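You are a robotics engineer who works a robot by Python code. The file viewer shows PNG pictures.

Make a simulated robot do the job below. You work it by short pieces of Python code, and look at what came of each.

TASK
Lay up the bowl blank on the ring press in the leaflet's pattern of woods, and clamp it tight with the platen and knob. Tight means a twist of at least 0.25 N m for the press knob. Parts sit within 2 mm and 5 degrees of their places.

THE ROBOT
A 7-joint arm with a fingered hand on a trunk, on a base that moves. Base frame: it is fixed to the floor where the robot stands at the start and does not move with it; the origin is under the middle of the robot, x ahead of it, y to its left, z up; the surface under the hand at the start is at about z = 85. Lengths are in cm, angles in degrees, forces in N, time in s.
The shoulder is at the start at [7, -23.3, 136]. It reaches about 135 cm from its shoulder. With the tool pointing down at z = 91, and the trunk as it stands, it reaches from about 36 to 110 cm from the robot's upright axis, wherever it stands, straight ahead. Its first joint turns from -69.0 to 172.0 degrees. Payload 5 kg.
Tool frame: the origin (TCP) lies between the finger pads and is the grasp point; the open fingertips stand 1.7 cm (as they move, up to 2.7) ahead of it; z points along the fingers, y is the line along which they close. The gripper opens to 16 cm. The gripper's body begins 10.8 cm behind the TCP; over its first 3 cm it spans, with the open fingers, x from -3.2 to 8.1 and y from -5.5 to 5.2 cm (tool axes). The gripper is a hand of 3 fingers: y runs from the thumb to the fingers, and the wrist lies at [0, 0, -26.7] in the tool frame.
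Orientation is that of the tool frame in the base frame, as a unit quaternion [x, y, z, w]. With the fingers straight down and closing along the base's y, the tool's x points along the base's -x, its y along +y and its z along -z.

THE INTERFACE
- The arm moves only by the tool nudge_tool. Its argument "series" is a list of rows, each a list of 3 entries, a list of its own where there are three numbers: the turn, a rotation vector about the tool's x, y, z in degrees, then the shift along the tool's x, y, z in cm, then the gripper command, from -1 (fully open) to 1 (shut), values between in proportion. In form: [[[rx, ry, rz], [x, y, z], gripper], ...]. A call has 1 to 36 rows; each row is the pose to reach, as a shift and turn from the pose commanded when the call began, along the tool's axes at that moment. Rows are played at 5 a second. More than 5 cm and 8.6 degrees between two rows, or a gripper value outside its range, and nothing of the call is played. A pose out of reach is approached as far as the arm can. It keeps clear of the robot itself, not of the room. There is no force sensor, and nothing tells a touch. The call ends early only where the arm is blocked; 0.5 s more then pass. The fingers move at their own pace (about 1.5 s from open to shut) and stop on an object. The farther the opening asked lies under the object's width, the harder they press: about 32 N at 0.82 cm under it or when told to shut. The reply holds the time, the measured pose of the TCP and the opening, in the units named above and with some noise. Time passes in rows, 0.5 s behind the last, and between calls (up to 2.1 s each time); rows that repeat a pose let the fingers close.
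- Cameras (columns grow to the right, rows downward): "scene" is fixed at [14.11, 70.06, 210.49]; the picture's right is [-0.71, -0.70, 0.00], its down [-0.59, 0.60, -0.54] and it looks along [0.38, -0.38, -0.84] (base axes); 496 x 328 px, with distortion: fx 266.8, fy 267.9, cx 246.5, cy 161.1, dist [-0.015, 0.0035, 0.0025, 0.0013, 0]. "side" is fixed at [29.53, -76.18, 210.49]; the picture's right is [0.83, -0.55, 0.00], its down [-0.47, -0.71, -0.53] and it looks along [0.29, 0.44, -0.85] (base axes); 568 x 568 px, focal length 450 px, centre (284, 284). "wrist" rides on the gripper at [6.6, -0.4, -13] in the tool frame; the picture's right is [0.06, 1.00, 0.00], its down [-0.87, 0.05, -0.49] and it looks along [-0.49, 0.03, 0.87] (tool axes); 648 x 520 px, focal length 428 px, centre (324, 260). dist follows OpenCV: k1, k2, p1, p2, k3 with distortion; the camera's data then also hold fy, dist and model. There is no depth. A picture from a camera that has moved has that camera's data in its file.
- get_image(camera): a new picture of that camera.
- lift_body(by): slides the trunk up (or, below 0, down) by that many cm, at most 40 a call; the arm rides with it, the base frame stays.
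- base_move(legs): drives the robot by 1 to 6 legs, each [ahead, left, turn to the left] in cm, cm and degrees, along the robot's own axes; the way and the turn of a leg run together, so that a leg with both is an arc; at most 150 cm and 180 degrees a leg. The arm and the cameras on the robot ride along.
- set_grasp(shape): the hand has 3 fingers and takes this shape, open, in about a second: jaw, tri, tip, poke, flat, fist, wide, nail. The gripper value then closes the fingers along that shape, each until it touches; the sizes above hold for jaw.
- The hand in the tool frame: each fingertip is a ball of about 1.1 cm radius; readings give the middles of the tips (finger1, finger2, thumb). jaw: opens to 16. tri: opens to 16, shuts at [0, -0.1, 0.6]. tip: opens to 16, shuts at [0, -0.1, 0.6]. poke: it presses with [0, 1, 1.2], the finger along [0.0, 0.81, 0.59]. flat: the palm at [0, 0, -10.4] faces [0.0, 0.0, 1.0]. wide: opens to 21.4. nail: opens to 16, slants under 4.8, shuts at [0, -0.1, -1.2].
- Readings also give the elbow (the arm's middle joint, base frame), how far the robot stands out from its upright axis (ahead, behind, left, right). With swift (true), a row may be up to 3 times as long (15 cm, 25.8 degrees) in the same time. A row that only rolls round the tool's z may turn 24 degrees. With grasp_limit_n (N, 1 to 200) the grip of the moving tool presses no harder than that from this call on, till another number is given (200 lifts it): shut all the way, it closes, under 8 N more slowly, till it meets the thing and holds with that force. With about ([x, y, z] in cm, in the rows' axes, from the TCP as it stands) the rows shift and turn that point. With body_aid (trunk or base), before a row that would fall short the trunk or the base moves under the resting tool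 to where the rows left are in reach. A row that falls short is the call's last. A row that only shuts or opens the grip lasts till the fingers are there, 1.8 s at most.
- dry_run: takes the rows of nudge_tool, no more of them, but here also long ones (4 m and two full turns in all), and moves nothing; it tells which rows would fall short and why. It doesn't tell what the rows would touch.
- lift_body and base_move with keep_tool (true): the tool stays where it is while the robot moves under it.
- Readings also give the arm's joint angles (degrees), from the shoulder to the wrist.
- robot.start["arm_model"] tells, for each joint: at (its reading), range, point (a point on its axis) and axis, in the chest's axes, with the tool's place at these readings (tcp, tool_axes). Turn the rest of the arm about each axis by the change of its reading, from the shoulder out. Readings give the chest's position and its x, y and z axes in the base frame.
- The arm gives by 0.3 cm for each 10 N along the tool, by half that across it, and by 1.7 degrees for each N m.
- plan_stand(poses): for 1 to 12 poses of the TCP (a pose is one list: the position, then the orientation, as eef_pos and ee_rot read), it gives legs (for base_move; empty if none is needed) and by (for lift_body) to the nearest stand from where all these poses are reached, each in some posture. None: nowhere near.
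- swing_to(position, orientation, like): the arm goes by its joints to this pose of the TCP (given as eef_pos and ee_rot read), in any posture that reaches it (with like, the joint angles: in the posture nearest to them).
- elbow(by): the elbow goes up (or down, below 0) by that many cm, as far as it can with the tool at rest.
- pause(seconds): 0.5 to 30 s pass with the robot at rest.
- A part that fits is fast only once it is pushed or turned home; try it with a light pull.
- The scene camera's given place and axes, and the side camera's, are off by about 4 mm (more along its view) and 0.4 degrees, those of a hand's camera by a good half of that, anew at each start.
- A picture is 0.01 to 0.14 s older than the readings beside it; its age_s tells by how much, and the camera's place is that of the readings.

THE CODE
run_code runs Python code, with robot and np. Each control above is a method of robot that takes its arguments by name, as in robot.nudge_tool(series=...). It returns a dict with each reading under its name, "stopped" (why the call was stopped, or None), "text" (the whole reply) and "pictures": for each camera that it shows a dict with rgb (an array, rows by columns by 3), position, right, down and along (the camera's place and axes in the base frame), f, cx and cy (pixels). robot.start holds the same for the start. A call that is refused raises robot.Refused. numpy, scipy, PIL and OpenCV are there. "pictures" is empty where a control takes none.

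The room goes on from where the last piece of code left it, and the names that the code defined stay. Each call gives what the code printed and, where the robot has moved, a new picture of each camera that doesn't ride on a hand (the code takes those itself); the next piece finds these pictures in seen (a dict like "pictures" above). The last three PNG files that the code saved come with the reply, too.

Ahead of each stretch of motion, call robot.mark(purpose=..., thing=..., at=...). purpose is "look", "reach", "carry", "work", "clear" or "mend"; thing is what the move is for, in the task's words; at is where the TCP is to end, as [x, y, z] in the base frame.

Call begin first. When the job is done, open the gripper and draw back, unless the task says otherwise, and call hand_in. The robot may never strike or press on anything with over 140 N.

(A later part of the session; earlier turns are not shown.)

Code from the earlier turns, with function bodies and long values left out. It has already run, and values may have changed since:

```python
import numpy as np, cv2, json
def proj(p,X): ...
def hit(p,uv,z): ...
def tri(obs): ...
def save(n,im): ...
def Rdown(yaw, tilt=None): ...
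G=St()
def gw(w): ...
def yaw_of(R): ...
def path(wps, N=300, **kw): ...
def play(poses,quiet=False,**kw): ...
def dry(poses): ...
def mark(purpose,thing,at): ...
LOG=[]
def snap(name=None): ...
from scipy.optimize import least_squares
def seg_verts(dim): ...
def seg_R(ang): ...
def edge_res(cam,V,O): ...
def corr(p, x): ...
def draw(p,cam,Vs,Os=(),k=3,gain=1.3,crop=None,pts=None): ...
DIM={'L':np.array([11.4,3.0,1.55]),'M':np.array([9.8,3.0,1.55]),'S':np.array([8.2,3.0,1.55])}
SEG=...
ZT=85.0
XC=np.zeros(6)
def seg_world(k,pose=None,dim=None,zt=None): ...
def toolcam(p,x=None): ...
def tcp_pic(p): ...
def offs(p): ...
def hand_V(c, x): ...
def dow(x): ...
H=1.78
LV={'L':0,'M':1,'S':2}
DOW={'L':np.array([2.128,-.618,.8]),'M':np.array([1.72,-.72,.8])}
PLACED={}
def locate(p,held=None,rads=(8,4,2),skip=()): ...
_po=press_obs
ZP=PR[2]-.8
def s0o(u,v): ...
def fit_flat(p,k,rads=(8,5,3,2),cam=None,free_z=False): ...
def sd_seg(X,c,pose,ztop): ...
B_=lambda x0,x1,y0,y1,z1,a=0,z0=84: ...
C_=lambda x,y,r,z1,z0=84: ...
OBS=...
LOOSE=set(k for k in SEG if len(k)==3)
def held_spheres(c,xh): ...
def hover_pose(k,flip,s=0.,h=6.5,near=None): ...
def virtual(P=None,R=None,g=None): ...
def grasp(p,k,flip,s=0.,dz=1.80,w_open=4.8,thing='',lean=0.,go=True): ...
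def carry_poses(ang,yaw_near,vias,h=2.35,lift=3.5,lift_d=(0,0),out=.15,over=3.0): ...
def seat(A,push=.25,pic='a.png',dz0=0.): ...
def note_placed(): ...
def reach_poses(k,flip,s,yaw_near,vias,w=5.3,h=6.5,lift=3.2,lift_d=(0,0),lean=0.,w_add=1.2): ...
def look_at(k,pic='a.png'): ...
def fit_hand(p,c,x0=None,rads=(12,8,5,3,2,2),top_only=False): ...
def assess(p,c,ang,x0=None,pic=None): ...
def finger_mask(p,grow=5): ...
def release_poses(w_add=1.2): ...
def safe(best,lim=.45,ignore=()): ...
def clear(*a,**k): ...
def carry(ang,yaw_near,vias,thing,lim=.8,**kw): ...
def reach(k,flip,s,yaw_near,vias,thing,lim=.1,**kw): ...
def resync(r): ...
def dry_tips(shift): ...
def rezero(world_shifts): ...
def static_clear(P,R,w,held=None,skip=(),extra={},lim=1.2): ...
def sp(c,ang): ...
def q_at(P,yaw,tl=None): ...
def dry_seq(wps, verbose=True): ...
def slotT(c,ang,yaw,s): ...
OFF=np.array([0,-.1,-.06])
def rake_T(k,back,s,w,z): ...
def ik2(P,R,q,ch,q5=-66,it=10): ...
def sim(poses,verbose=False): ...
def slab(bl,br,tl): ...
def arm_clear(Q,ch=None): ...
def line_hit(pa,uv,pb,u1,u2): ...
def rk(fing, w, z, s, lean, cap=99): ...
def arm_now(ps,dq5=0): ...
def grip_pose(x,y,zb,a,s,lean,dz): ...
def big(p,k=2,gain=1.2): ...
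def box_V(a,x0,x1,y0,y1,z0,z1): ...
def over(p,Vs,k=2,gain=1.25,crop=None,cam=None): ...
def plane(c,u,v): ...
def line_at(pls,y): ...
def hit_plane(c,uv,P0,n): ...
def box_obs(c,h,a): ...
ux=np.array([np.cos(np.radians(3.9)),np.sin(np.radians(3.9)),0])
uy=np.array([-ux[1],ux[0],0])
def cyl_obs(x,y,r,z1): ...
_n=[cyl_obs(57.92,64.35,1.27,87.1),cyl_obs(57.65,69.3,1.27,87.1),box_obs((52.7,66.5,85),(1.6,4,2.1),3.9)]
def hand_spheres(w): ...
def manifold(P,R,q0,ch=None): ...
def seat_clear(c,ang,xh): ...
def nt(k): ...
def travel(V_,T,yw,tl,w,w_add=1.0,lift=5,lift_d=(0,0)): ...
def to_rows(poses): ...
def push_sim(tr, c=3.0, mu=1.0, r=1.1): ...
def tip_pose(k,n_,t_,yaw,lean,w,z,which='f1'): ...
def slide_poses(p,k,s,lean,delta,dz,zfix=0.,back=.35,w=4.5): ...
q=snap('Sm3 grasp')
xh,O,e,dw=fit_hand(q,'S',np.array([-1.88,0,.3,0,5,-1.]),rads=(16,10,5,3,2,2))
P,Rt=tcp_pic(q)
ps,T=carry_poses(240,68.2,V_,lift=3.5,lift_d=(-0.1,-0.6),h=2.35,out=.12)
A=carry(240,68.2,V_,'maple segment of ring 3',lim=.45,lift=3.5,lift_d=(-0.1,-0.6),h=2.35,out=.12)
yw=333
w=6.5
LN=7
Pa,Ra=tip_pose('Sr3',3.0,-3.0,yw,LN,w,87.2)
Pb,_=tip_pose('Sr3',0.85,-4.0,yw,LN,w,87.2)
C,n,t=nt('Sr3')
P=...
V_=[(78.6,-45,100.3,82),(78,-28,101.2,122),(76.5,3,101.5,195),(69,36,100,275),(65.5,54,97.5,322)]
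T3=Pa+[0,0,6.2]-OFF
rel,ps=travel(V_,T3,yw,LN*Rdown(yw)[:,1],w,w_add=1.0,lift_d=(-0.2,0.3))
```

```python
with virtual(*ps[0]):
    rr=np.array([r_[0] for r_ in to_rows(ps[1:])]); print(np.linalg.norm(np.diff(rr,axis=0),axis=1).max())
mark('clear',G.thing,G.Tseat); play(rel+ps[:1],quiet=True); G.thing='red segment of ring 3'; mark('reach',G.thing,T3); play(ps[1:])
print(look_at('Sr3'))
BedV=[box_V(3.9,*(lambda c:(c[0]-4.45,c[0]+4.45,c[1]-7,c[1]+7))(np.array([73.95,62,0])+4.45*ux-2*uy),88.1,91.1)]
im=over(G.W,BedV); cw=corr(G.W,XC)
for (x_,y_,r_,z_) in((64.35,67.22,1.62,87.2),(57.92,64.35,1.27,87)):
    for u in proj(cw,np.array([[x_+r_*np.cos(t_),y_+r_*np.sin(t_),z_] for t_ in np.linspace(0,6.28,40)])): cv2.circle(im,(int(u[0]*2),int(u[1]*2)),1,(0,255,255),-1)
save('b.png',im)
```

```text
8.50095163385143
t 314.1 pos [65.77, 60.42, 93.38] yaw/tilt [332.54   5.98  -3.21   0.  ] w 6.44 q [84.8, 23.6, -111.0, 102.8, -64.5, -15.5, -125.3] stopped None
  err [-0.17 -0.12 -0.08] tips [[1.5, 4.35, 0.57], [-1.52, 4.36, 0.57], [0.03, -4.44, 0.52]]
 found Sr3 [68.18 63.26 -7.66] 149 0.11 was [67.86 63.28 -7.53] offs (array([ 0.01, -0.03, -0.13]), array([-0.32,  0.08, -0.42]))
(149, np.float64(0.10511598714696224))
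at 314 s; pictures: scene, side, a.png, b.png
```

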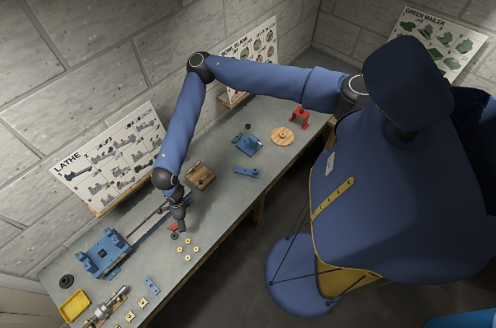

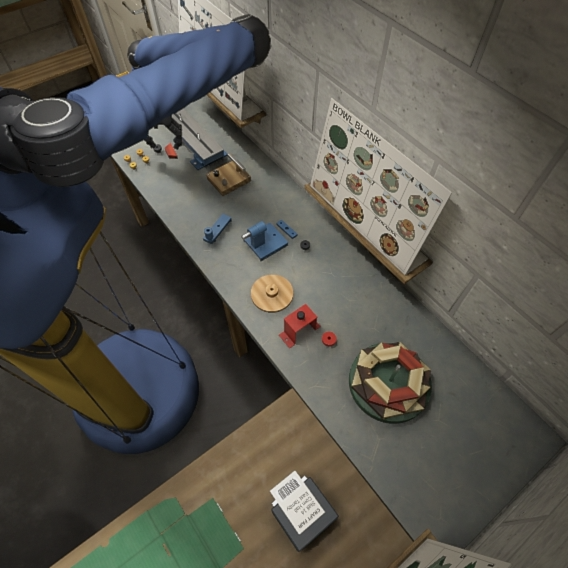

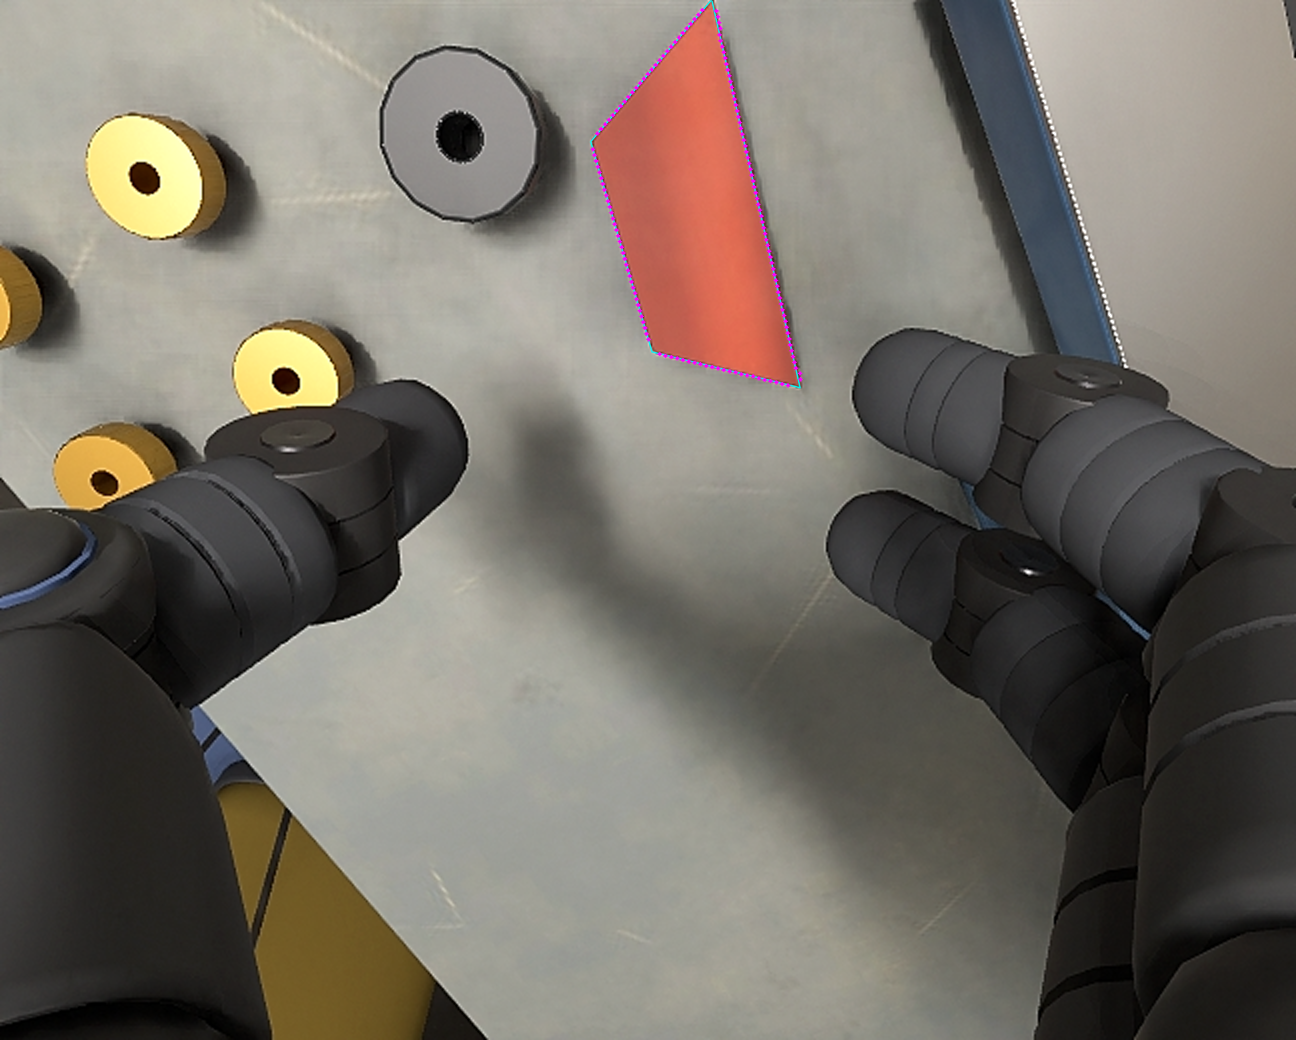

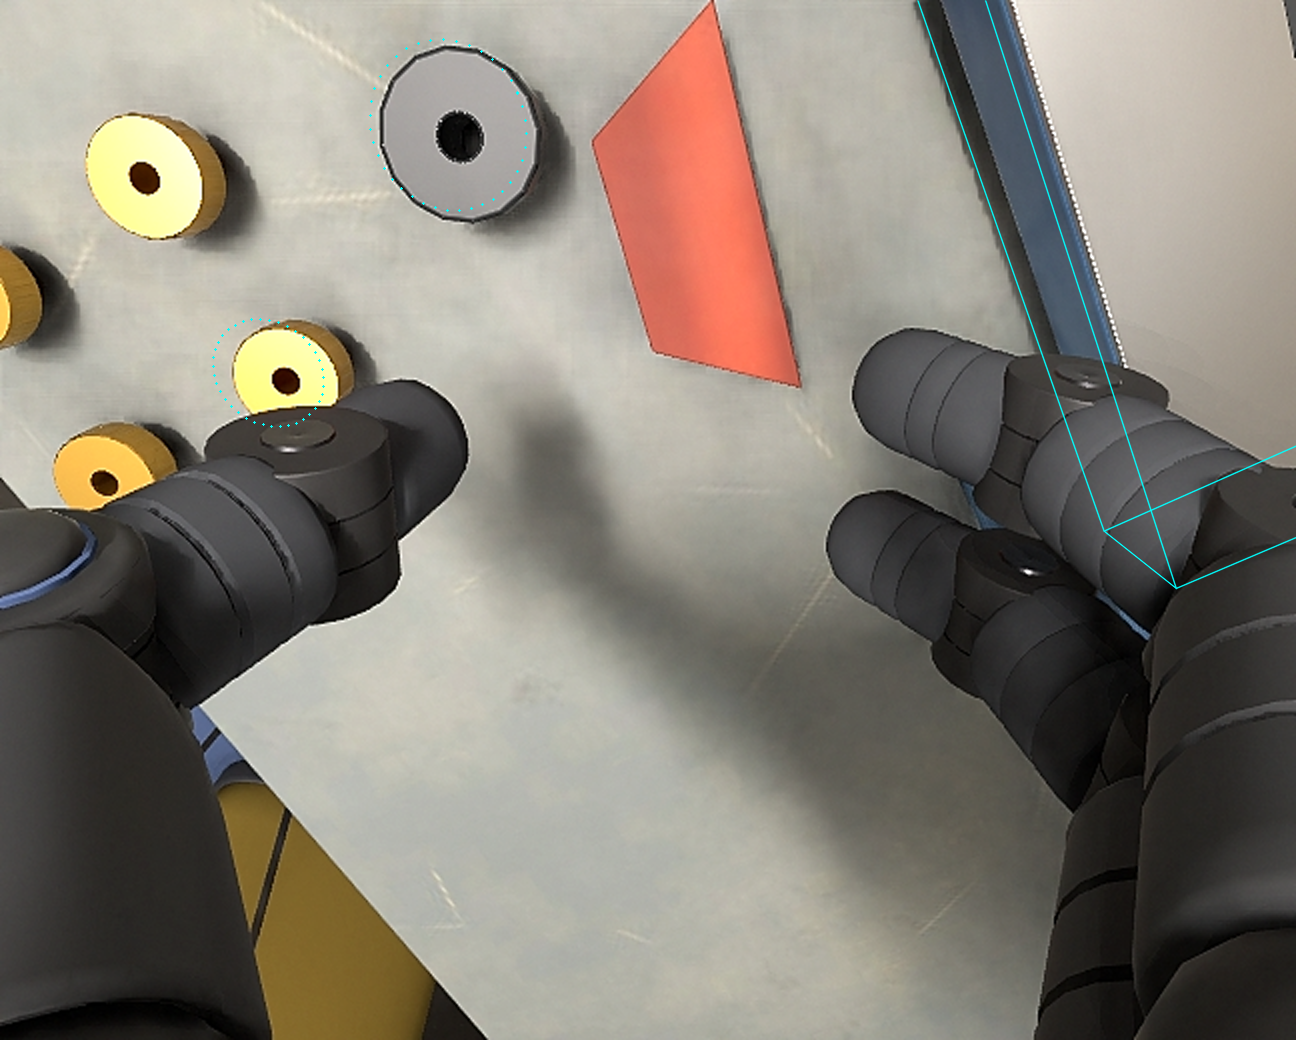

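```python
OBS['bed']=box_obs(np.array([74.33,62,89.6])+4.45*ux+13*uy,(4.45,28,1.55),3.9); OBS['bknob']=cyl_obs(64.65,67.2,1.65,87.25)
_n[0]=cyl_obs(58.35,64.35,1.27,87.1)
dP,dR=offs(G.W); dP[2]=-.09
Pa,Ra=tip_pose('Sr3',3.02,-3.0,333,LN,6.5,87.2)
ps=path([(Pa+[0,0,2.6],333,LN*Rdown(333)[:,1],gw(6.5)),(Pa,333,LN*Rdown(333)[:,1],gw(6.5),1.5)])
for u in(.12,.36,.64,.88,1.):
    w=6.5-.9*u; ps.append((*tip_pose('Sr3',3.02-2.3*u,-3.0-1.15*u,333,LN,w,87.2),gw(w)))
Pb=ps[-1][0]; clear(ps[:-5]); b_=clear(ps,skip=('Sr3',)); assert min(v[0] for v in b_.values())>.4
ps=[(P-dP,R,g) for P,R,g in ps]; n1=len(ps)-5
mark('reach',G.thing,Pa); play(ps[:n1],quiet=True)
mark('work',G.thing,Pb); play(ps[n1:])
C,n,t=nt('Sr3'); SEG0=list(SEG['Sr3']); c=C-.6*n-.35*t; SEG['Sr3']=[c[0],c[1],SEG0[2]-22]
G.W=snap('Sr3 nudged'); x,O,e=fit_flat(G.W,'Sr3',rads=(25,15,8,5,3,2)); SEG['Sr3']=list(x[:3]); x,O,e=fit_flat(G.W,'Sr3',rads=(5,3,2),free_z=True); print(x,len(O),e,offs(G.W)); 
save('a.png',draw(G.W,corr(G.W,XC),[seg_world('Sr3',x[:3],zt=ZT+x[3])],[O],k=2,gain=1.1))
```

```text
clearance {'bed': (1.0, 4, 'hand8'), 'Sr3': (0.29, 4, 'hand0')}
 clearance {'bed': (1.0, 4, 'hand8'), 'nuts': (1.31, 8, 'hand33')}
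t 316.7 pos [64.27, 59.28, 87.16] yaw/tilt [333.05   6.36  -3.36   0.  ] w 5.56 q [80.4, 23.0, -112.9, 101.4, -61.1, -19.9, -127.3] stopped None
  err [ 0.03 -0.12 -0.13] tips [[1.52, 3.91, 0.62], [-1.5, 3.79, 0.51], [0.02, -4.01, 0.51]]
[ 67.26  63.4  -23.15   0.11] 137 0.1740785780345533 (array([-0.17, -0.  , -0.03]), array([ 0.03, -0.18, -0.08]))
at 317 s; pictures: scene, side, a.png
```

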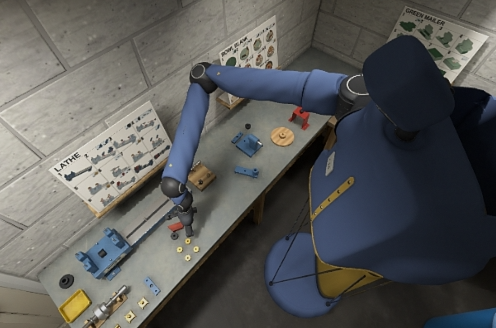

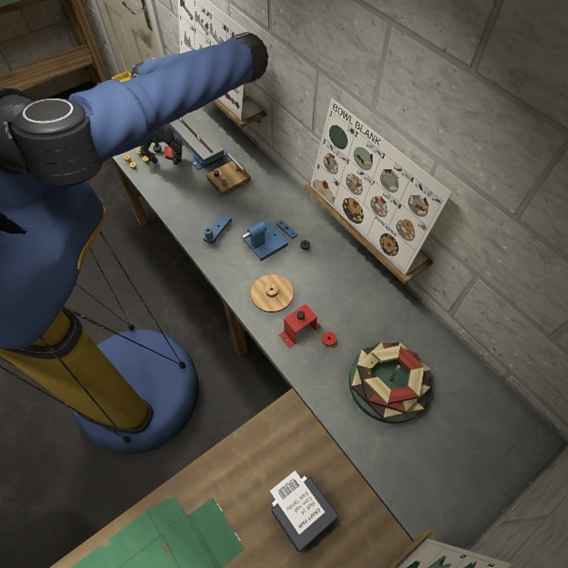

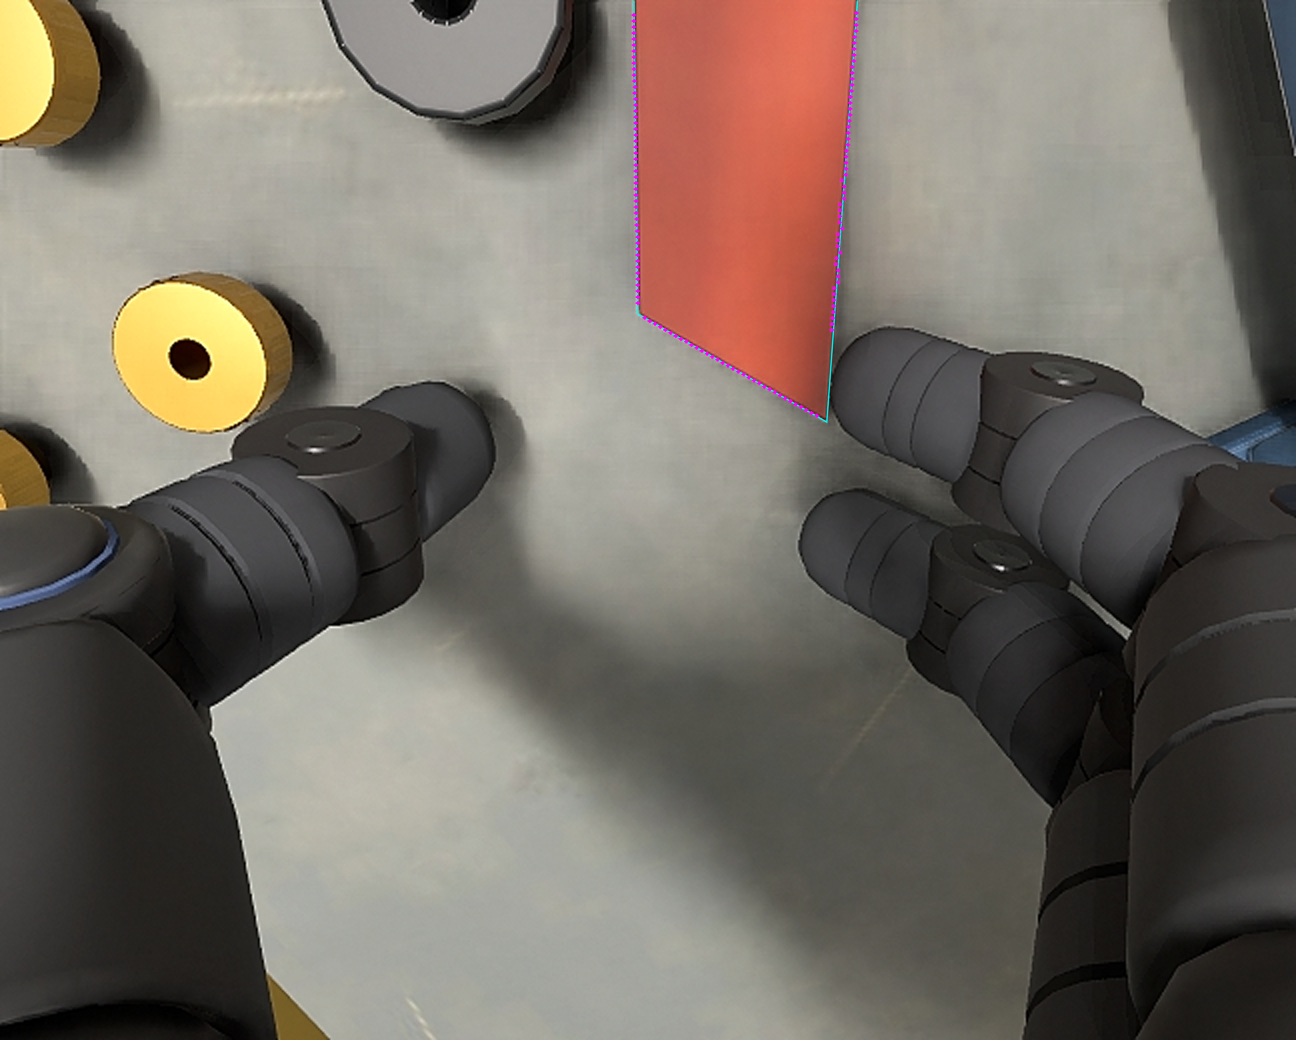

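```python
cw=corr(G.W,XC); print(hit(cw,np.array([[1264,0],[1296,155]])/2,88.1+x[3]),hit(cw,np.array([[445,-6],[190,359]])/2,87.15+x[3]))
e_=hit(cw,np.array([[1264,0],[1296,155]])/2,88.1+x[3]).mean(0); bx_=e_[0]+.069*(e_[1]-62); print(bx_)
SEG['Sr3']=list(x[:3]); OBS['bed']=box_obs(np.array([bx_,62,89.6])+4.45*ux+13*uy,(4.45,28,1.55),3.9)
k_=hit(cw,np.array([445,-6])/2,87.2+x[3]); OBS['bknob']=cyl_obs(k_[0],k_[1],1.68,87.25)
ps,T=slide_poses(G.W,'Sr3',-1.47,LN,2.,2.02,zfix=x[3]*.5,back=.15,w=4.3); print(G.P,[(p[0].round(2).tolist(),round(yaw_of(p[1])),round(8*(1-p[2]),1)) for p in ps])
dP,dR=offs(G.W)
for p in ps[:-1]: print(static_clear(p[0]+dP,p[1],8*(1-p[2]),lim=1.5))
```

```text
[[73.95 62.43 88.21]
 [74.07 60.37 88.21]] [[64.24 66.9  87.26]
 [58.13 64.11 87.26]]
73.96824288109829
 clearance {'bed': (0.31, 3, 'hand9'), 'bknob': (0.89, 3, 'hand31'), 'nuts': (1.24, 0, 'hand32'), 'Sr3': (-0.11, 0, 'hand0')}
[64.24 59.4  87.29] [([64.89, 59.89, 87.26], -26, np.float64(5.3)), ([65.7, 60.6, 87.22], -24, np.float64(5.0)), ([66.45, 61.37, 87.18], -22, np.float64(4.6)), ([66.94, 61.95, 87.14], -21, np.float64(4.3)), ([66.94, 61.95, 87.14], -21, 2.2)]
{'nuts': (1.36, 33), 'Sr3': (0.05, 0)}
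{'Sr3': (0.29, 0)}
{'bed': (0.81, 9), 'bknob': (1.47, 30), 'Sr3': (0.43, 0)}
{'bed': (0.33, 9), 'bknob': (0.89, 31), 'Sr3': (0.3, 30)}
at 317 s; pictures: none, as the robot has not moved
```

```python
ps,T=slide_poses(G.W,'Sr3',-1.47,LN,1.5,2.02,zfix=x[3]*.5,back=.3,w=4.3)
yv=ps[-1][1][:,1]; ps=[(P-.12*yv*min(1,i/3),R,g) for i,(P,R,g) in enumerate(ps)]
for p in ps[:-1]: print(static_clear(p[0]+dP,p[1],8*(1-p[2]),lim=1.5))
G.flip=False; mark('reach',G.thing,T); play(ps); LOOSE.discard('Sr3'); G.k='Sr3'
q=snap('Sr3 grasp'); xh,O,e,dw=fit_hand(q,'S',np.array([1.52,0.05,.42,0,-7,0.]),rads=(16,10,5,3,2,2)); print(xh,len(O),e); G.xh=xh
P,Rt=tcp_pic(q); print(P,P+Rt@xh[:3]); print(seat_clear('S',300,xh))
save('a.png',draw(q,toolcam(q),[hand_V('S',xh)],[O],k=2,gain=1.1))
V_=[(66.3,56,96,328),(69.5,36,100.3,283),(76.5,3,101.5,213),(76.5,-28,101.3,155),(75.5,-44,100.3,133)]
ps,T=carry_poses(300,128.2,V_,lift=3.5,lift_d=(-0.05,-0.2),h=2.35,out=.12)
print(T,len(ps),[(p[0].round(1).tolist(),round(yaw_of(p[1]))) for p in ps]); print(G.best); arm_now(ps)
```

```text
clearance {'bed': (0.33, 3, 'hand9'), 'bknob': (0.86, 3, 'hand31'), 'nuts': (1.26, 0, 'hand32'), 'Sr3': (-0.08, 0, 'hand0')}
{'nuts': (1.43, 33), 'Sr3': (0.14, 0)}
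{'Sr3': (0.39, 0)}
{'bed': (0.84, 9), 'bknob': (1.47, 30), 'Sr3': (0.45, 0)}
{'bed': (0.45, 9), 'bknob': (0.84, 31), 'Sr3': (0.36, 0)}
t 319.0 pos [66.71, 62.03, 87.18] yaw/tilt [337.95   6.4   -2.32   0.  ] w 2.96 q [80.9, 22.0, -112.9, 96.4, -59.6, -16.2, -135.7] stopped None
  err [-0.1   0.03  0.04] tips [[1.45, 2.39, 0.57], [-1.5, 2.43, 0.43], [0.07, -2.45, 0.33]]
[ 1.51  0.13  0.44  0.02 -6.01 -0.02] 149 0.0864522987008769
[66.72 61.92 87.14] [67.42 63.31 86.88]
[{'rod': (0.22, 39), 'Mm2': (0.22, 15), 'Mw1': (0.54, 0), 'Sm3': (0.13, 30)}, {'rod': (0.18, 38), 'Mm2': (0.22, 15), 'Mw1': (0.53, 0), 'Sm3': (0.41, 30)}]
 clearance {'rod': (0.89, 32, 'hand37'), 'bed': (0.74, 0, 'hand9'), 'bknob': (1.03, 0, 'hand31'), 'Sm1': (0.83, 32, 'piece'), 'Sm3': (0.77, 32, 'piece')}
sim rows 33 min [  74.   23. -126.   93.  -75.  -18. -138.] max [ 104.  123. -102.  130.  -63.   -0.  -22.] end [  84.  122. -114.   93.  -65.   -2.  -27.] err 0.0 elbow [ 42. -52. 153.]
[ 76.22 -51.3   96.  ] 33 [([66.8, 62.0, 88.2], -22), ([66.8, 61.8, 90.5], -22), ([66.6, 60.2, 93.3], -24), ([66.3, 56.5, 95.8], -31), ([66.5, 52.5, 97.3], -39), ([67.0, 48.9, 98.3], -47), ([67.6, 45.4, 99.1], -55), ([68.3, 41.9, 99.7], -64), ([69.1, 38.4, 100.1], -72), ([69.8, 34.7, 100.4], -80), ([70.6, 31.0, 100.6], -88), ([71.6, 27.2, 100.8], -96), ([72.6, 23.5, 101.0], -104), ([73.7, 19.7, 101.2], -112), ([74.7, 15.9, 101.3], -121), ([75.5, 12.0, 101.4], -129), ([76.2, 8.1, 101.5], -137), ([76.5, 4.1, 101.5], -145), ([76.5, 0.0, 101.5], -153), ([76.5, -4.1, 101.5], -161), ([76.5, -8.2, 101.5], -169), ([76.5, -12.3, 101.5], -177), ([76.5, -16.6, 101.4], 175), ([76.5, -21.1, 101.4], 166), ([76.5, -25.8, 101.3], 158), ([76.4, -30.5, 101.2], 151), ([76.1, -35.2, 101.0], 144), ([75.7, -39.9, 100.7], 137), ([75.5, -44.6,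 100.2], 133), ([75.7, -48.7, 99.8], 130), ([76.1, -51.1, 98.9], 128), ([76.2, -51.3, 97.0], 128), ([76.2, -51.3, 96.0], 128)]
{'rod': (0.89, 32, 'hand37'), 'bed': (0.74, 0, 'hand9'), 'bknob': (1.03, 0, 'hand31'), 'Sm1': (0.83, 32, 'piece'), 'Sm3': (0.77, 32, 'piece')}
 as is: end [ 102.  126. -115.   91.  -79.  -11.  -32.] arm {'wall': 8.7, 'leaflet': 11.8, 'leaflet2': 8.9}
at 319 s; pictures: scene, side, a.png
```

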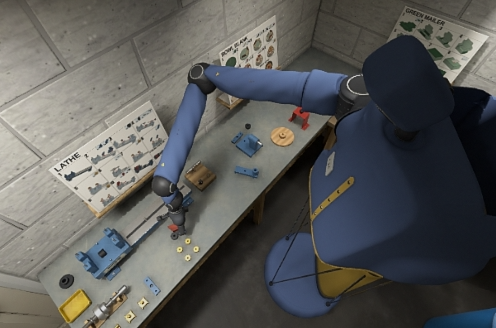

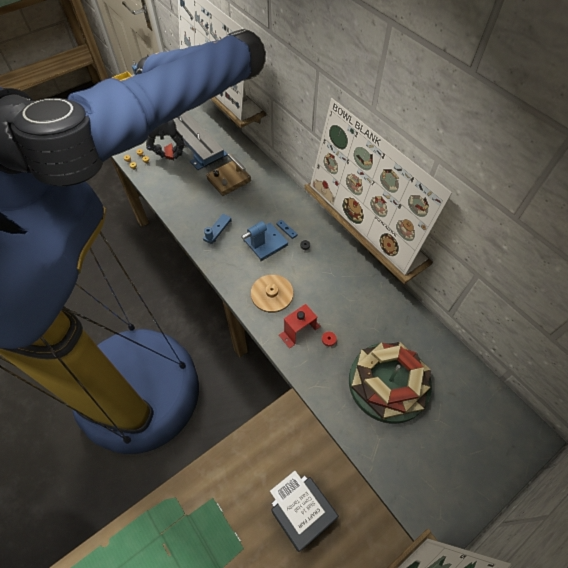

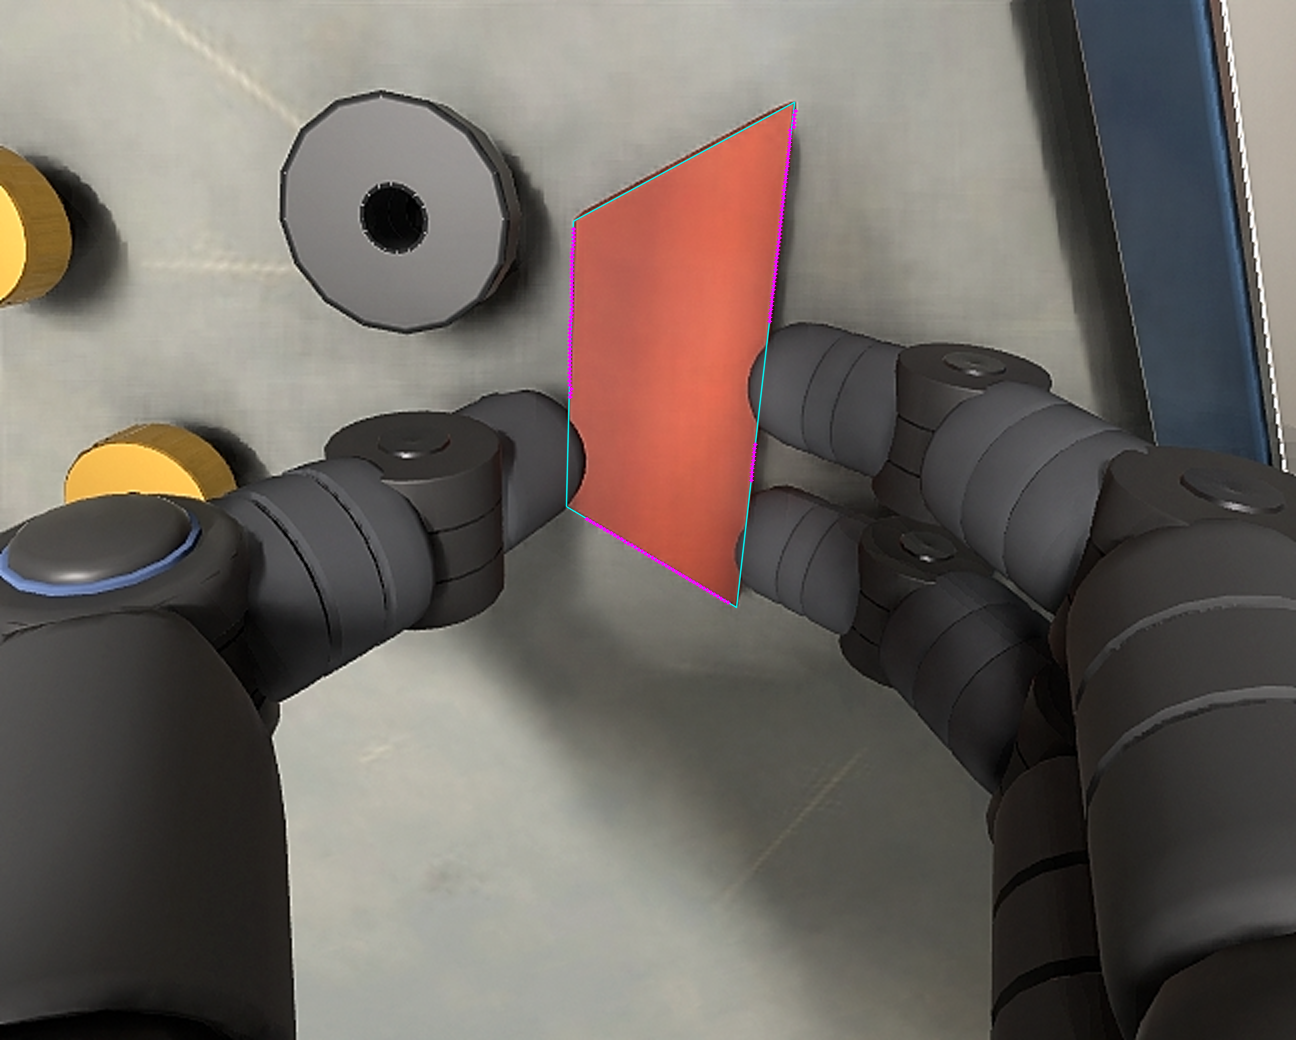

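```python
G.xh=np.array([1.53,.13,.43,.6,-6.9,-.05])
A=carry(300,128.2,V_,'red segment of ring 3',lim=.45,lift=3.5,lift_d=(-0.05,-0.2),h=2.35,out=.15); print(A['ok'])
```

```text
clearance {'rod': (0.89, 32, 'hand37'), 'bed': (0.74, 0, 'hand9'), 'bknob': (1.03, 0, 'hand31'), 'Sm1': (0.84, 32, 'piece'), 'Sm3': (0.78, 32, 'piece')}
sim rows 33 min [  72.   23. -126.   93.  -76.  -18. -138.] max [ 104.  122. -101.  130.  -63.    1.  -21.] end [  82.  121. -114.   93.  -65.   -1.  -26.] err 0.0 elbow [ 43. -52. 153.]
t 326.8 pos [76.21, -51.21, 95.93] yaw/tilt [128.25  -4.67   5.42   0.  ] w 2.95 q [84.1, 121.6, -113.8, 94.0, -67.1, -2.5, -26.2] stopped None
  err [-0.01  0.06 -0.03] tips [[1.45, 2.39, 0.57], [-1.5, 2.43, 0.43], [0.07, -2.45, 0.33]]
 in hand [ 1.5   0.13  0.51  0.29 -6.97 -0.13] 148 0.1 []
 locate: shift [ 0.06 -0.02  0.02] turn [0.09 0.16 0.1 ] pegs [] rim 0 edges {'Lw1': (5, 0.27), 'Lm2': (2, 0.86), 'Lw3': (16, 0.14), 'Lm3': (30, 0.16), 'Mr1': (16, 0.19), 'Mm2': (18, 0.15), 'Mw1': (24, 1.02), 'Sr1': (31, 0.15), 'Sm1': (53, 0.36), 'Sm2': (31, 0.63), 'Sr2': (15, 1.59), 'Sm3': (37, 0.86)}
 piece - seat (along, outward, up) [0.06 0.21 2.25] turn [0.43 0.04 0.12] tcp-cmd [-0.01 -0.03 -0.09]
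True
at 327 s; pictures: scene, side, a.png
```

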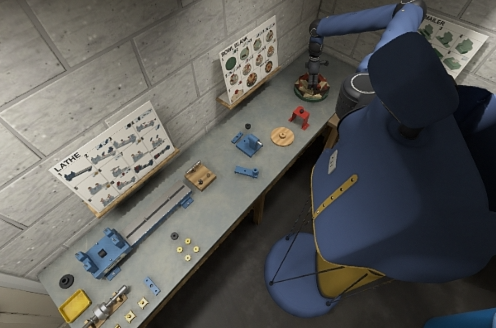

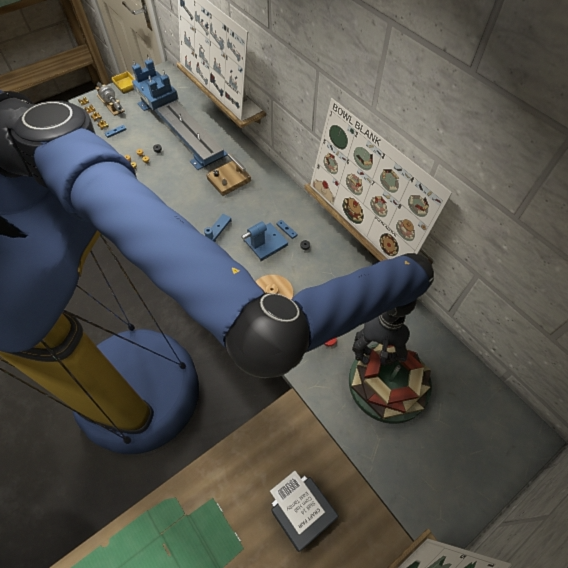

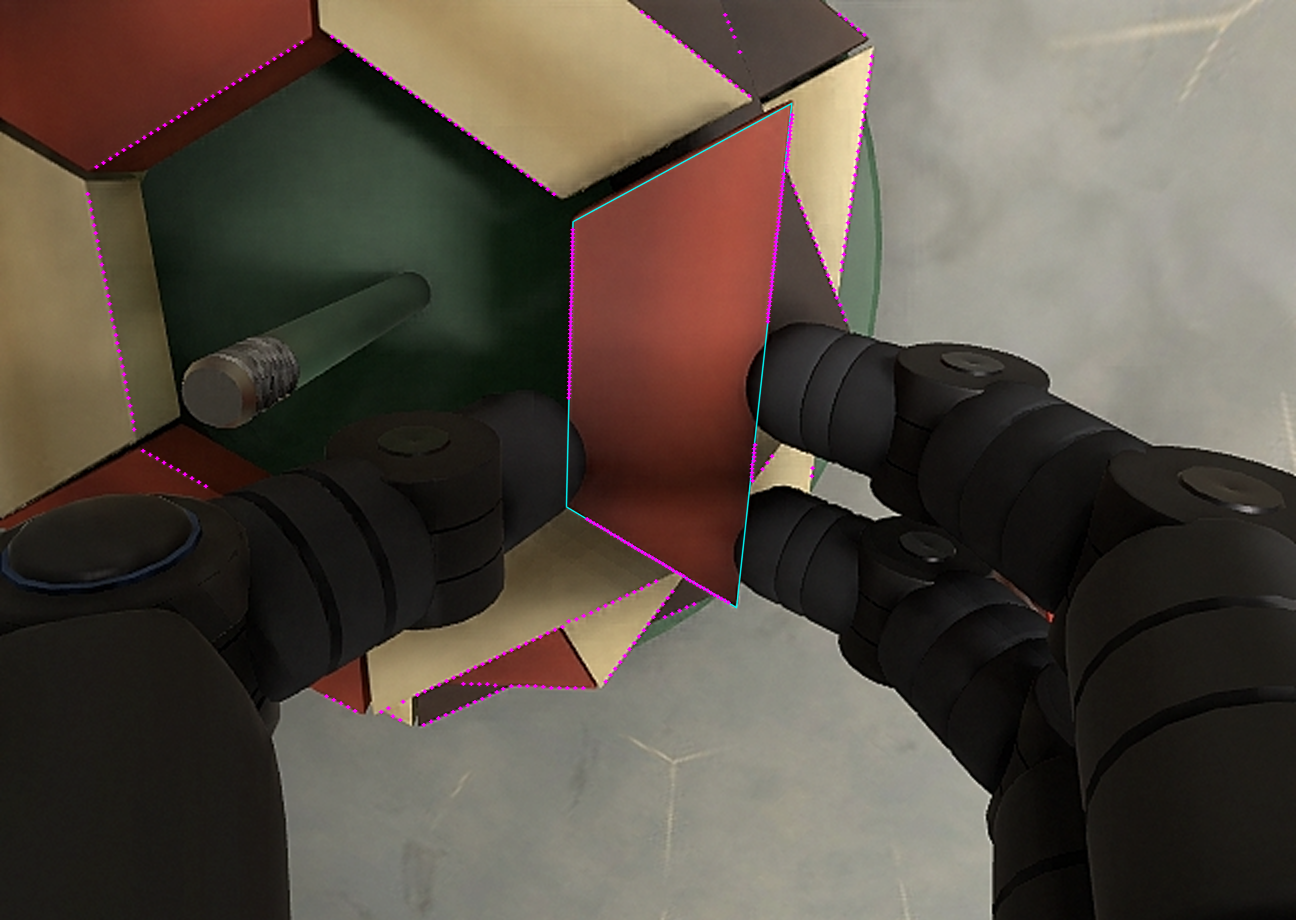

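```python
A['xh']=np.array([1.52,.13,.47,.5,-7.1,-.1])
seat(A,pic='b.png',push=.3); print(static_clear(G.B['P'],G.B['R'],2.9,lim=1))
P,R=G.B['P'],G.B['R']; print('by the held pose',seg_R(A['a']).T@(P+R@A['xh'][:3]-A['Ps']))
```

```text
t 328.5 pos [76.2, -51.45, 93.48] yaw/tilt [128.25  -4.56   5.46   0.  ] w 3.0 q [86.4, 120.5, -118.0, 91.9, -65.0, -2.9, -27.0] stopped None
  err [-0.12  0.02  0.1 ] tips [[1.57, 2.35, 0.5], [-1.5, 2.43, 0.43], [0.07, -2.45, 0.33]]
 in hand [ 1.52  0.1   0.46 -0.46 -6.85 -0.11] 148 0.06 []
 locate: shift [0.   0.02 0.09] turn [0.04 0.16 0.12] pegs [] rim 0 edges {'Lw1': (3, 0.4), 'Lm2': (1, 0.55), 'Lw3': (23, 0.4), 'Lm3': (32, 0.29), 'Mr1': (17, 0.31), 'Mm2': (17, 0.14), 'Mw1': (33, 0.56), 'Sr1': (37, 0.2), 'Sm1': (58, 0.48), 'Sm2': (35, 0.86), 'Sm3': (49, 1.14)}
 piece - seat (along, outward, up) [-0.04 -0.02  0.01] turn [1.16 0.19 0.05] tcp-cmd [-0.05 -0.04  0.22]
{'rod': (0.27, 39), 'Mm2': (0.22, 15), 'Mw1': (0.6, 0), 'Sm3': (0.16, 30)}
by the held pose [-0.04  0.01  0.  ]
at 329 s; pictures: scene, side, b.png
```

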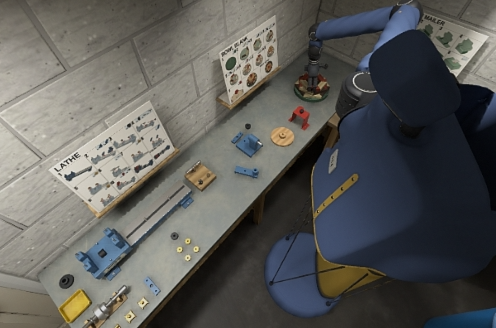

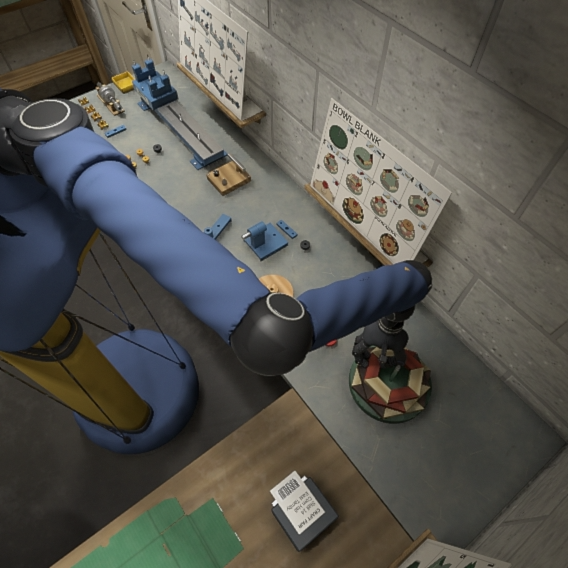

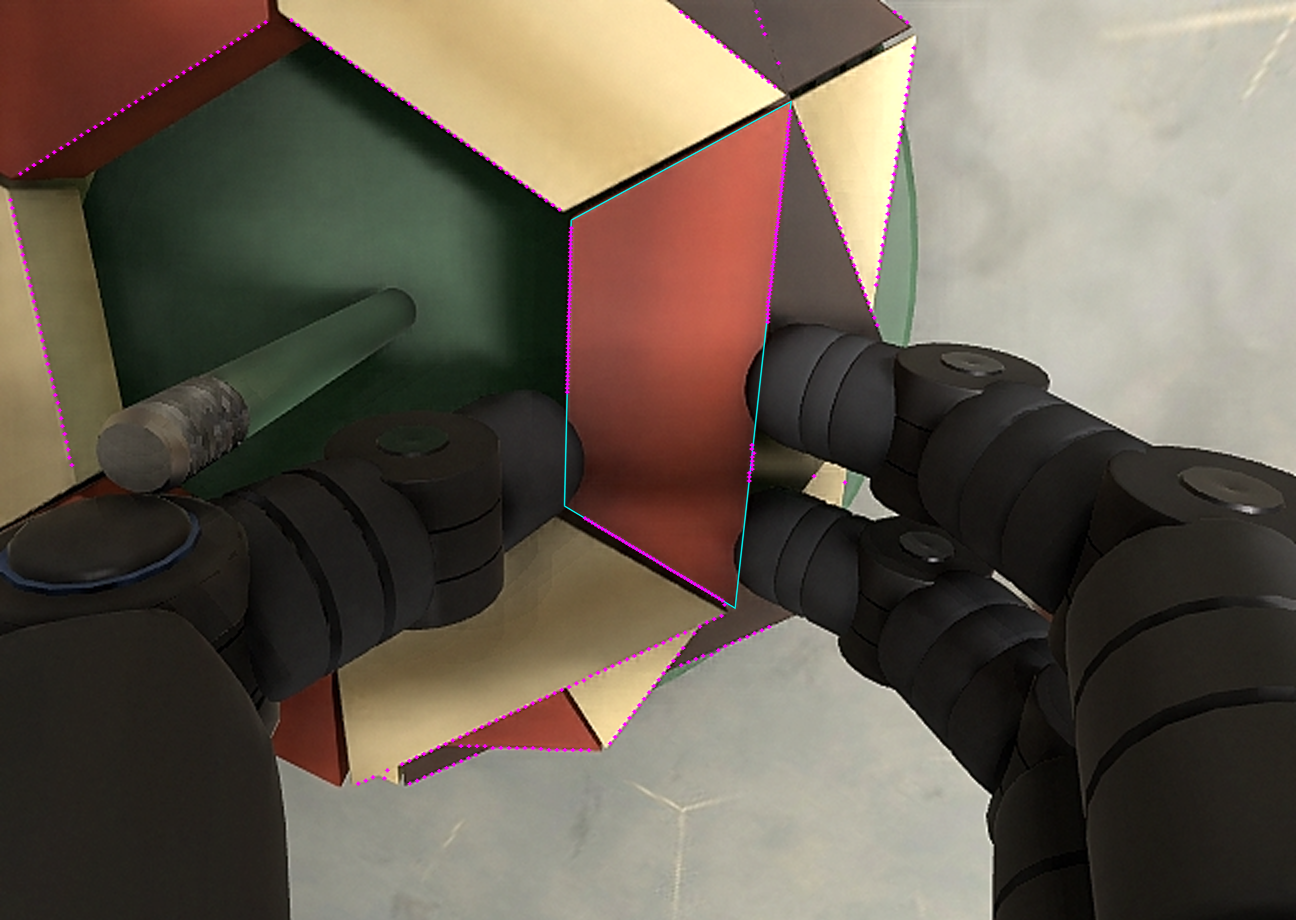

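```python
note_placed()
print([(i,p['name']) for i,p in enumerate(LOG) if i>45])
```

```text
[(46, 'Mm1 hover'), (47, 'Mm1 hover'), (48, 'Mm1 grasp'), (49, 'Mm1 over slot'), (50, 'Mm1 seated'), (51, 'Mr1 hover'), (52, 'Mr1 grasp'), (53, 'Mr1 over slot'), (54, 'Mr1 seated'), (55, 'Mm2 hover'), (56, 'Mm2 grasp'), (57, 'Mm2 over slot'), (58, 'Mm2 seated'), (59, 'Mw1 hover'), (60, 'Mw1 grasp'), (61, 'Mw1 over slot'), (62, 'Mw1 seated'), (63, 'Sr1 hover'), (64, 'Sr1 grasp'), (65, 'Sr1 over slot'), (66, 'Sr1 seated'), (67, 'Sm1 hover'), (68, 'Sm1 grasp'), (69, 'Sm1 over slot'), (70, 'Sm1 seated'), (71, 'Sm2 hover'), (72, 'Sm2 grasp'), (73, 'Sm2 over slot'), (74, 'Sm2 seated'), (75, 'Sr2 hover'), (76, 'Sr2 grasp'), (77, 'Sr2 grasp2'), (78, 'Sr2 grasp'), (79, 'Sr2 lifted'), (80, 'Sr2 over slot'), (81, 'Sr2 seated'), (82, 'Sm3 hover'), (83, 'Sm3 nudged'), (84, 'Sm3 grasp'), (85, 'Sm3 over slot'), (86, 'Sm3 seated'), (87, 'Sr3 hover'), (88, 'Sr3 nudged'), (89, 'Sr3 grasp'), (90, 'Sr3 over slot'), (91, 'Sr3 seated')]
at 329 s; pictures: none, as the robot has not moved
```

```python
order=['Lw1','Lm1','Lw2','Lm2','Lw3','Lm3','Mr2','Mw2','Mm1','Mr1','Mm2','Mw1','Sr1','Sm1','Sm2','Sr2','Sm3','Sr3']
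ALLP=dict(PLACED); import io,contextlib
idx=[49,50,53,54,57,58,61,62,65,66,69,70,73,74,80,81,85,86,90,91]; BO={}
for i in idx:
    p=LOG[i]; k=p['name'].split()[0]; PLACED.clear(); PLACED.update({j:ALLP[j] for j in order[:order.index(k)]})
    g_=[q for q in LOG[:i] if q['name'] in(k+' grasp',k+' lifted')][-1]
    sg={'Mm1':2.28,'Mr1':-2.13,'Mm2':-2.14,'Mw1':2.12,'Sr1':1.9,'Sm1':1.88,'Sm2':-1.95,'Sr2':1.67,'Sm3':-1.95,'Sr3':1.52}[k]
    ln={'Sr1':(-4.8,-1.1,.25),'Sm1':(-4.9,-2.25,.23),'Sm2':(4.4,2.4,.24),'Sr2':(-7.5,-4.4,.48),'Sm3':(6,-.3,.3),'Sr3':(-6.9,0,.47)}.get(k,(0,0,.08))
    held=hand_V(k[0],np.array([sg,.08,ln[2],.8,ln[0],ln[1]]))
    with contextlib.redirect_stdout(io.StringIO()):
        cam,_=locate(p,held); pegs,rim,edges=_po(p,cam,held,3,())
    BO[i]=(cam,pegs,edges,held)
PLACED.clear(); PLACED.update(ALLP)
def pieceV(k,d,Vloc=None):
    x,y,a=ALLP[k]; Rm=seg_R(a); V=seg_verts(DIM[k[0]]) if Vloc is None else Vloc
    return V@seg_R(a+d[3]).T+np.array([x,y,ZP+H*(LV[k[0]]+1)])+Rm@d[:3]
def peg_owner(X):
    for k in order:
        if k[0] in DOW:
            for d in dow(DOW[k[0]]):
                if np.linalg.norm(pieceV(k,np.zeros(4),d)-X)<.01: return k,d
    return None,X
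PG={i:[(peg_owner(X),u) for X,u in BO[i][1]] for i in idx}
def bres(v):
    D={k:v[4*j:4*j+4] for j,k in enumerate(order)}; r=[]
    for m,i in enumerate(idx):
        dv=v[72+6*m:78+6*m]; cam=corr(BO[i][0],dv)
        for k,O in BO[i][2]: r.append(edge_res(cam,pieceV(k,D[k]),O)/2)
        for (k,d),u in PG[i]: r.append((proj(cam,d if k is None else pieceV(k,D[k],d))-u)/1.)
        r.append(dv/[.2,.2,.2,.25,.25,.25])
    for k in order: r.append(D[k]/[.1,.1,.05,1.])
    return np.concatenate(r)
s=least_squares(bres,np.zeros(72+6*len(idx)),loss='soft_l1',f_scale=.5,max_nfev=15); VB=s.x
print(np.median(np.abs(s.fun))*2)
for j,k in enumerate(order): print(k,VB[4*j:4*j+4].round(2),sum(len(O) for i in idx for kk,O in BO[i][2] if kk==k))
CAMB={i:corr(BO[i][0],VB[72+6*m:78+6*m]) for m,i in enumerate(idx)}
```

```text
0.1561136129808478
Lw1 [-0.07 -0.03 -0.01  0.05] 248
Lm1 [ 0.   -0.03 -0.01  0.15] 112
Lw2 [ 0.   -0.05 -0.01  0.03] 129
Lm2 [ 0.   -0.01 -0.    0.26] 103
Lw3 [ 0.02 -0.02 -0.01  0.11] 270
Lm3 [ 0.04 -0.03  0.02 -0.04] 383
Mr2 [ 0.   -0.01  0.02  0.25] 344
Mw2 [-0.02 -0.03  0.02 -0.53] 363
Mm1 [ 0.03 -0.05  0.04 -0.  ] 167
Mr1 [-0.02 -0.01  0.03  0.4 ] 493
Mm2 [ 0.01 -0.05  0.03 -0.06] 396
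Mw1 [-0.03 -0.03  0.01 -0.67] 274
Sr1 [ 0.04 -0.01 -0.02 -0.82] 322
Sm1 [-0.03  0.01  0.03 -0.81] 387
Sm2 [ 0.   -0.03 -0.02  1.13] 175
Sr2 [ 0.    0.07  0.01 -0.66] 118
Sm3 [ 0.   -0.01 -0.    1.3 ] 90
Sr3 [-0.  0.  0.  0.] 0
at 329 s; pictures: none, as the robot has not moved
```

```python
obs=[(CAMB[i],np.array(u)/2) for i,u in((65,(196,408)),(66,(116,443)),(69,(212,396)),(70,(110,458)),(80,(238,425)),(81,(131,464)),(90,(212,393)),(91,(133,456)))]
X,rs=tri(obs); print(X,np.round(rs,1).tolist()); RODT=X
c=CAMB[81]; print('tip face r',np.linalg.norm(hit(c,np.array([131,431])/2,X[2])-hit(c,np.array([131,497])/2,X[2]))/2)
for i,p in enumerate(LOG):
    for nm,Xo in(('platen',np.array([66.7,-13,87.5])),('knob',np.array([72.2,-36.1,87]))):
        u=proj(p,Xo)
        if (Xo-np.array(p['position']))@np.array(p['along'])>0 and 0<u[0]<648 and 0<u[1]<520: print(nm,i,p['name'],u.round())
save('a.png',np.hstack([big(LOG[81],6,1.3)[6*160:6*270,6*30:6*140],big(LOG[91],6,2.)[6*160:6*270,6*30:6*140]]))
save('b.png',np.hstack([big(LOG[52],5,1.3)[5*370:5*500,5*150:5*290],big(LOG[62],5,1.3)[5*350:5*480,5*360:5*480]]))
lp=LOG[1]; save('c.png',np.hstack([cv2.rotate(big(lp,6,1.2)[6*135:6*240,6*425:6*545],cv2.ROTATE_180),cv2.rotate(big(lp,6,1.2)[6*125:6*230,6*295:6*400],cv2.ROTATE_180)]))
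```

```text
[ 78.63 -56.94  98.33] [[0.6, 0.8], [0.9, 3.0], [2.0, 1.2], [0.3, -0.8], [1.2, 2.4], [2.7, 0.7], [0.6, 2.2], [0.0, 1.2]]
tip face r 0.3786705727366674
knob 2 press [595. 176.]
knob 9 Lw1 over slot [211. 488.]
knob 10 Lw1 seated [211. 520.]
knob 11 Lw1 pull [210. 518.]
knob 12 Lw1 pull2 [211. 513.]
knob 13 Lw1 press [214. 519.]
knob 14 Lw1 pull3 [212. 516.]
knob 25 Lm2 over slot [479. 491.]
knob 29 Lw3 over slot [167. 400.]
knob 30 Lw3 seated [150. 434.]
platen 31 ring1 five [ 22. 387.]
knob 31 ring1 five [214. 281.]
knob 34 Lm3 over slot [535. 340.]
knob 35 Lm3 seated [556. 367.]
knob 38 Mr2 over slot [ 89. 462.]
knob 39 Mr2 seated [ 71. 493.]
knob 51 Mr1 hover [221. 344.]
knob 52 Mr1 grasp [203. 448.]
platen 55 Mm2 hover [596. 253.]
knob 57 Mm2 over slot [621. 169.]
knob 59 Mw1 hover [581. 465.]
knob 61 Mw1 over slot [412. 395.]
knob 62 Mw1 seated [422. 429.]
knob 69 Sm1 over slot [284. 452.]
knob 70 Sm1 seated [279. 479.]
knob 90 Sr3 over slot [559. 303.]
knob 91 Sr3 seated [585. 325.]
at 329 s; pictures: a.png, b.png, c.png
```

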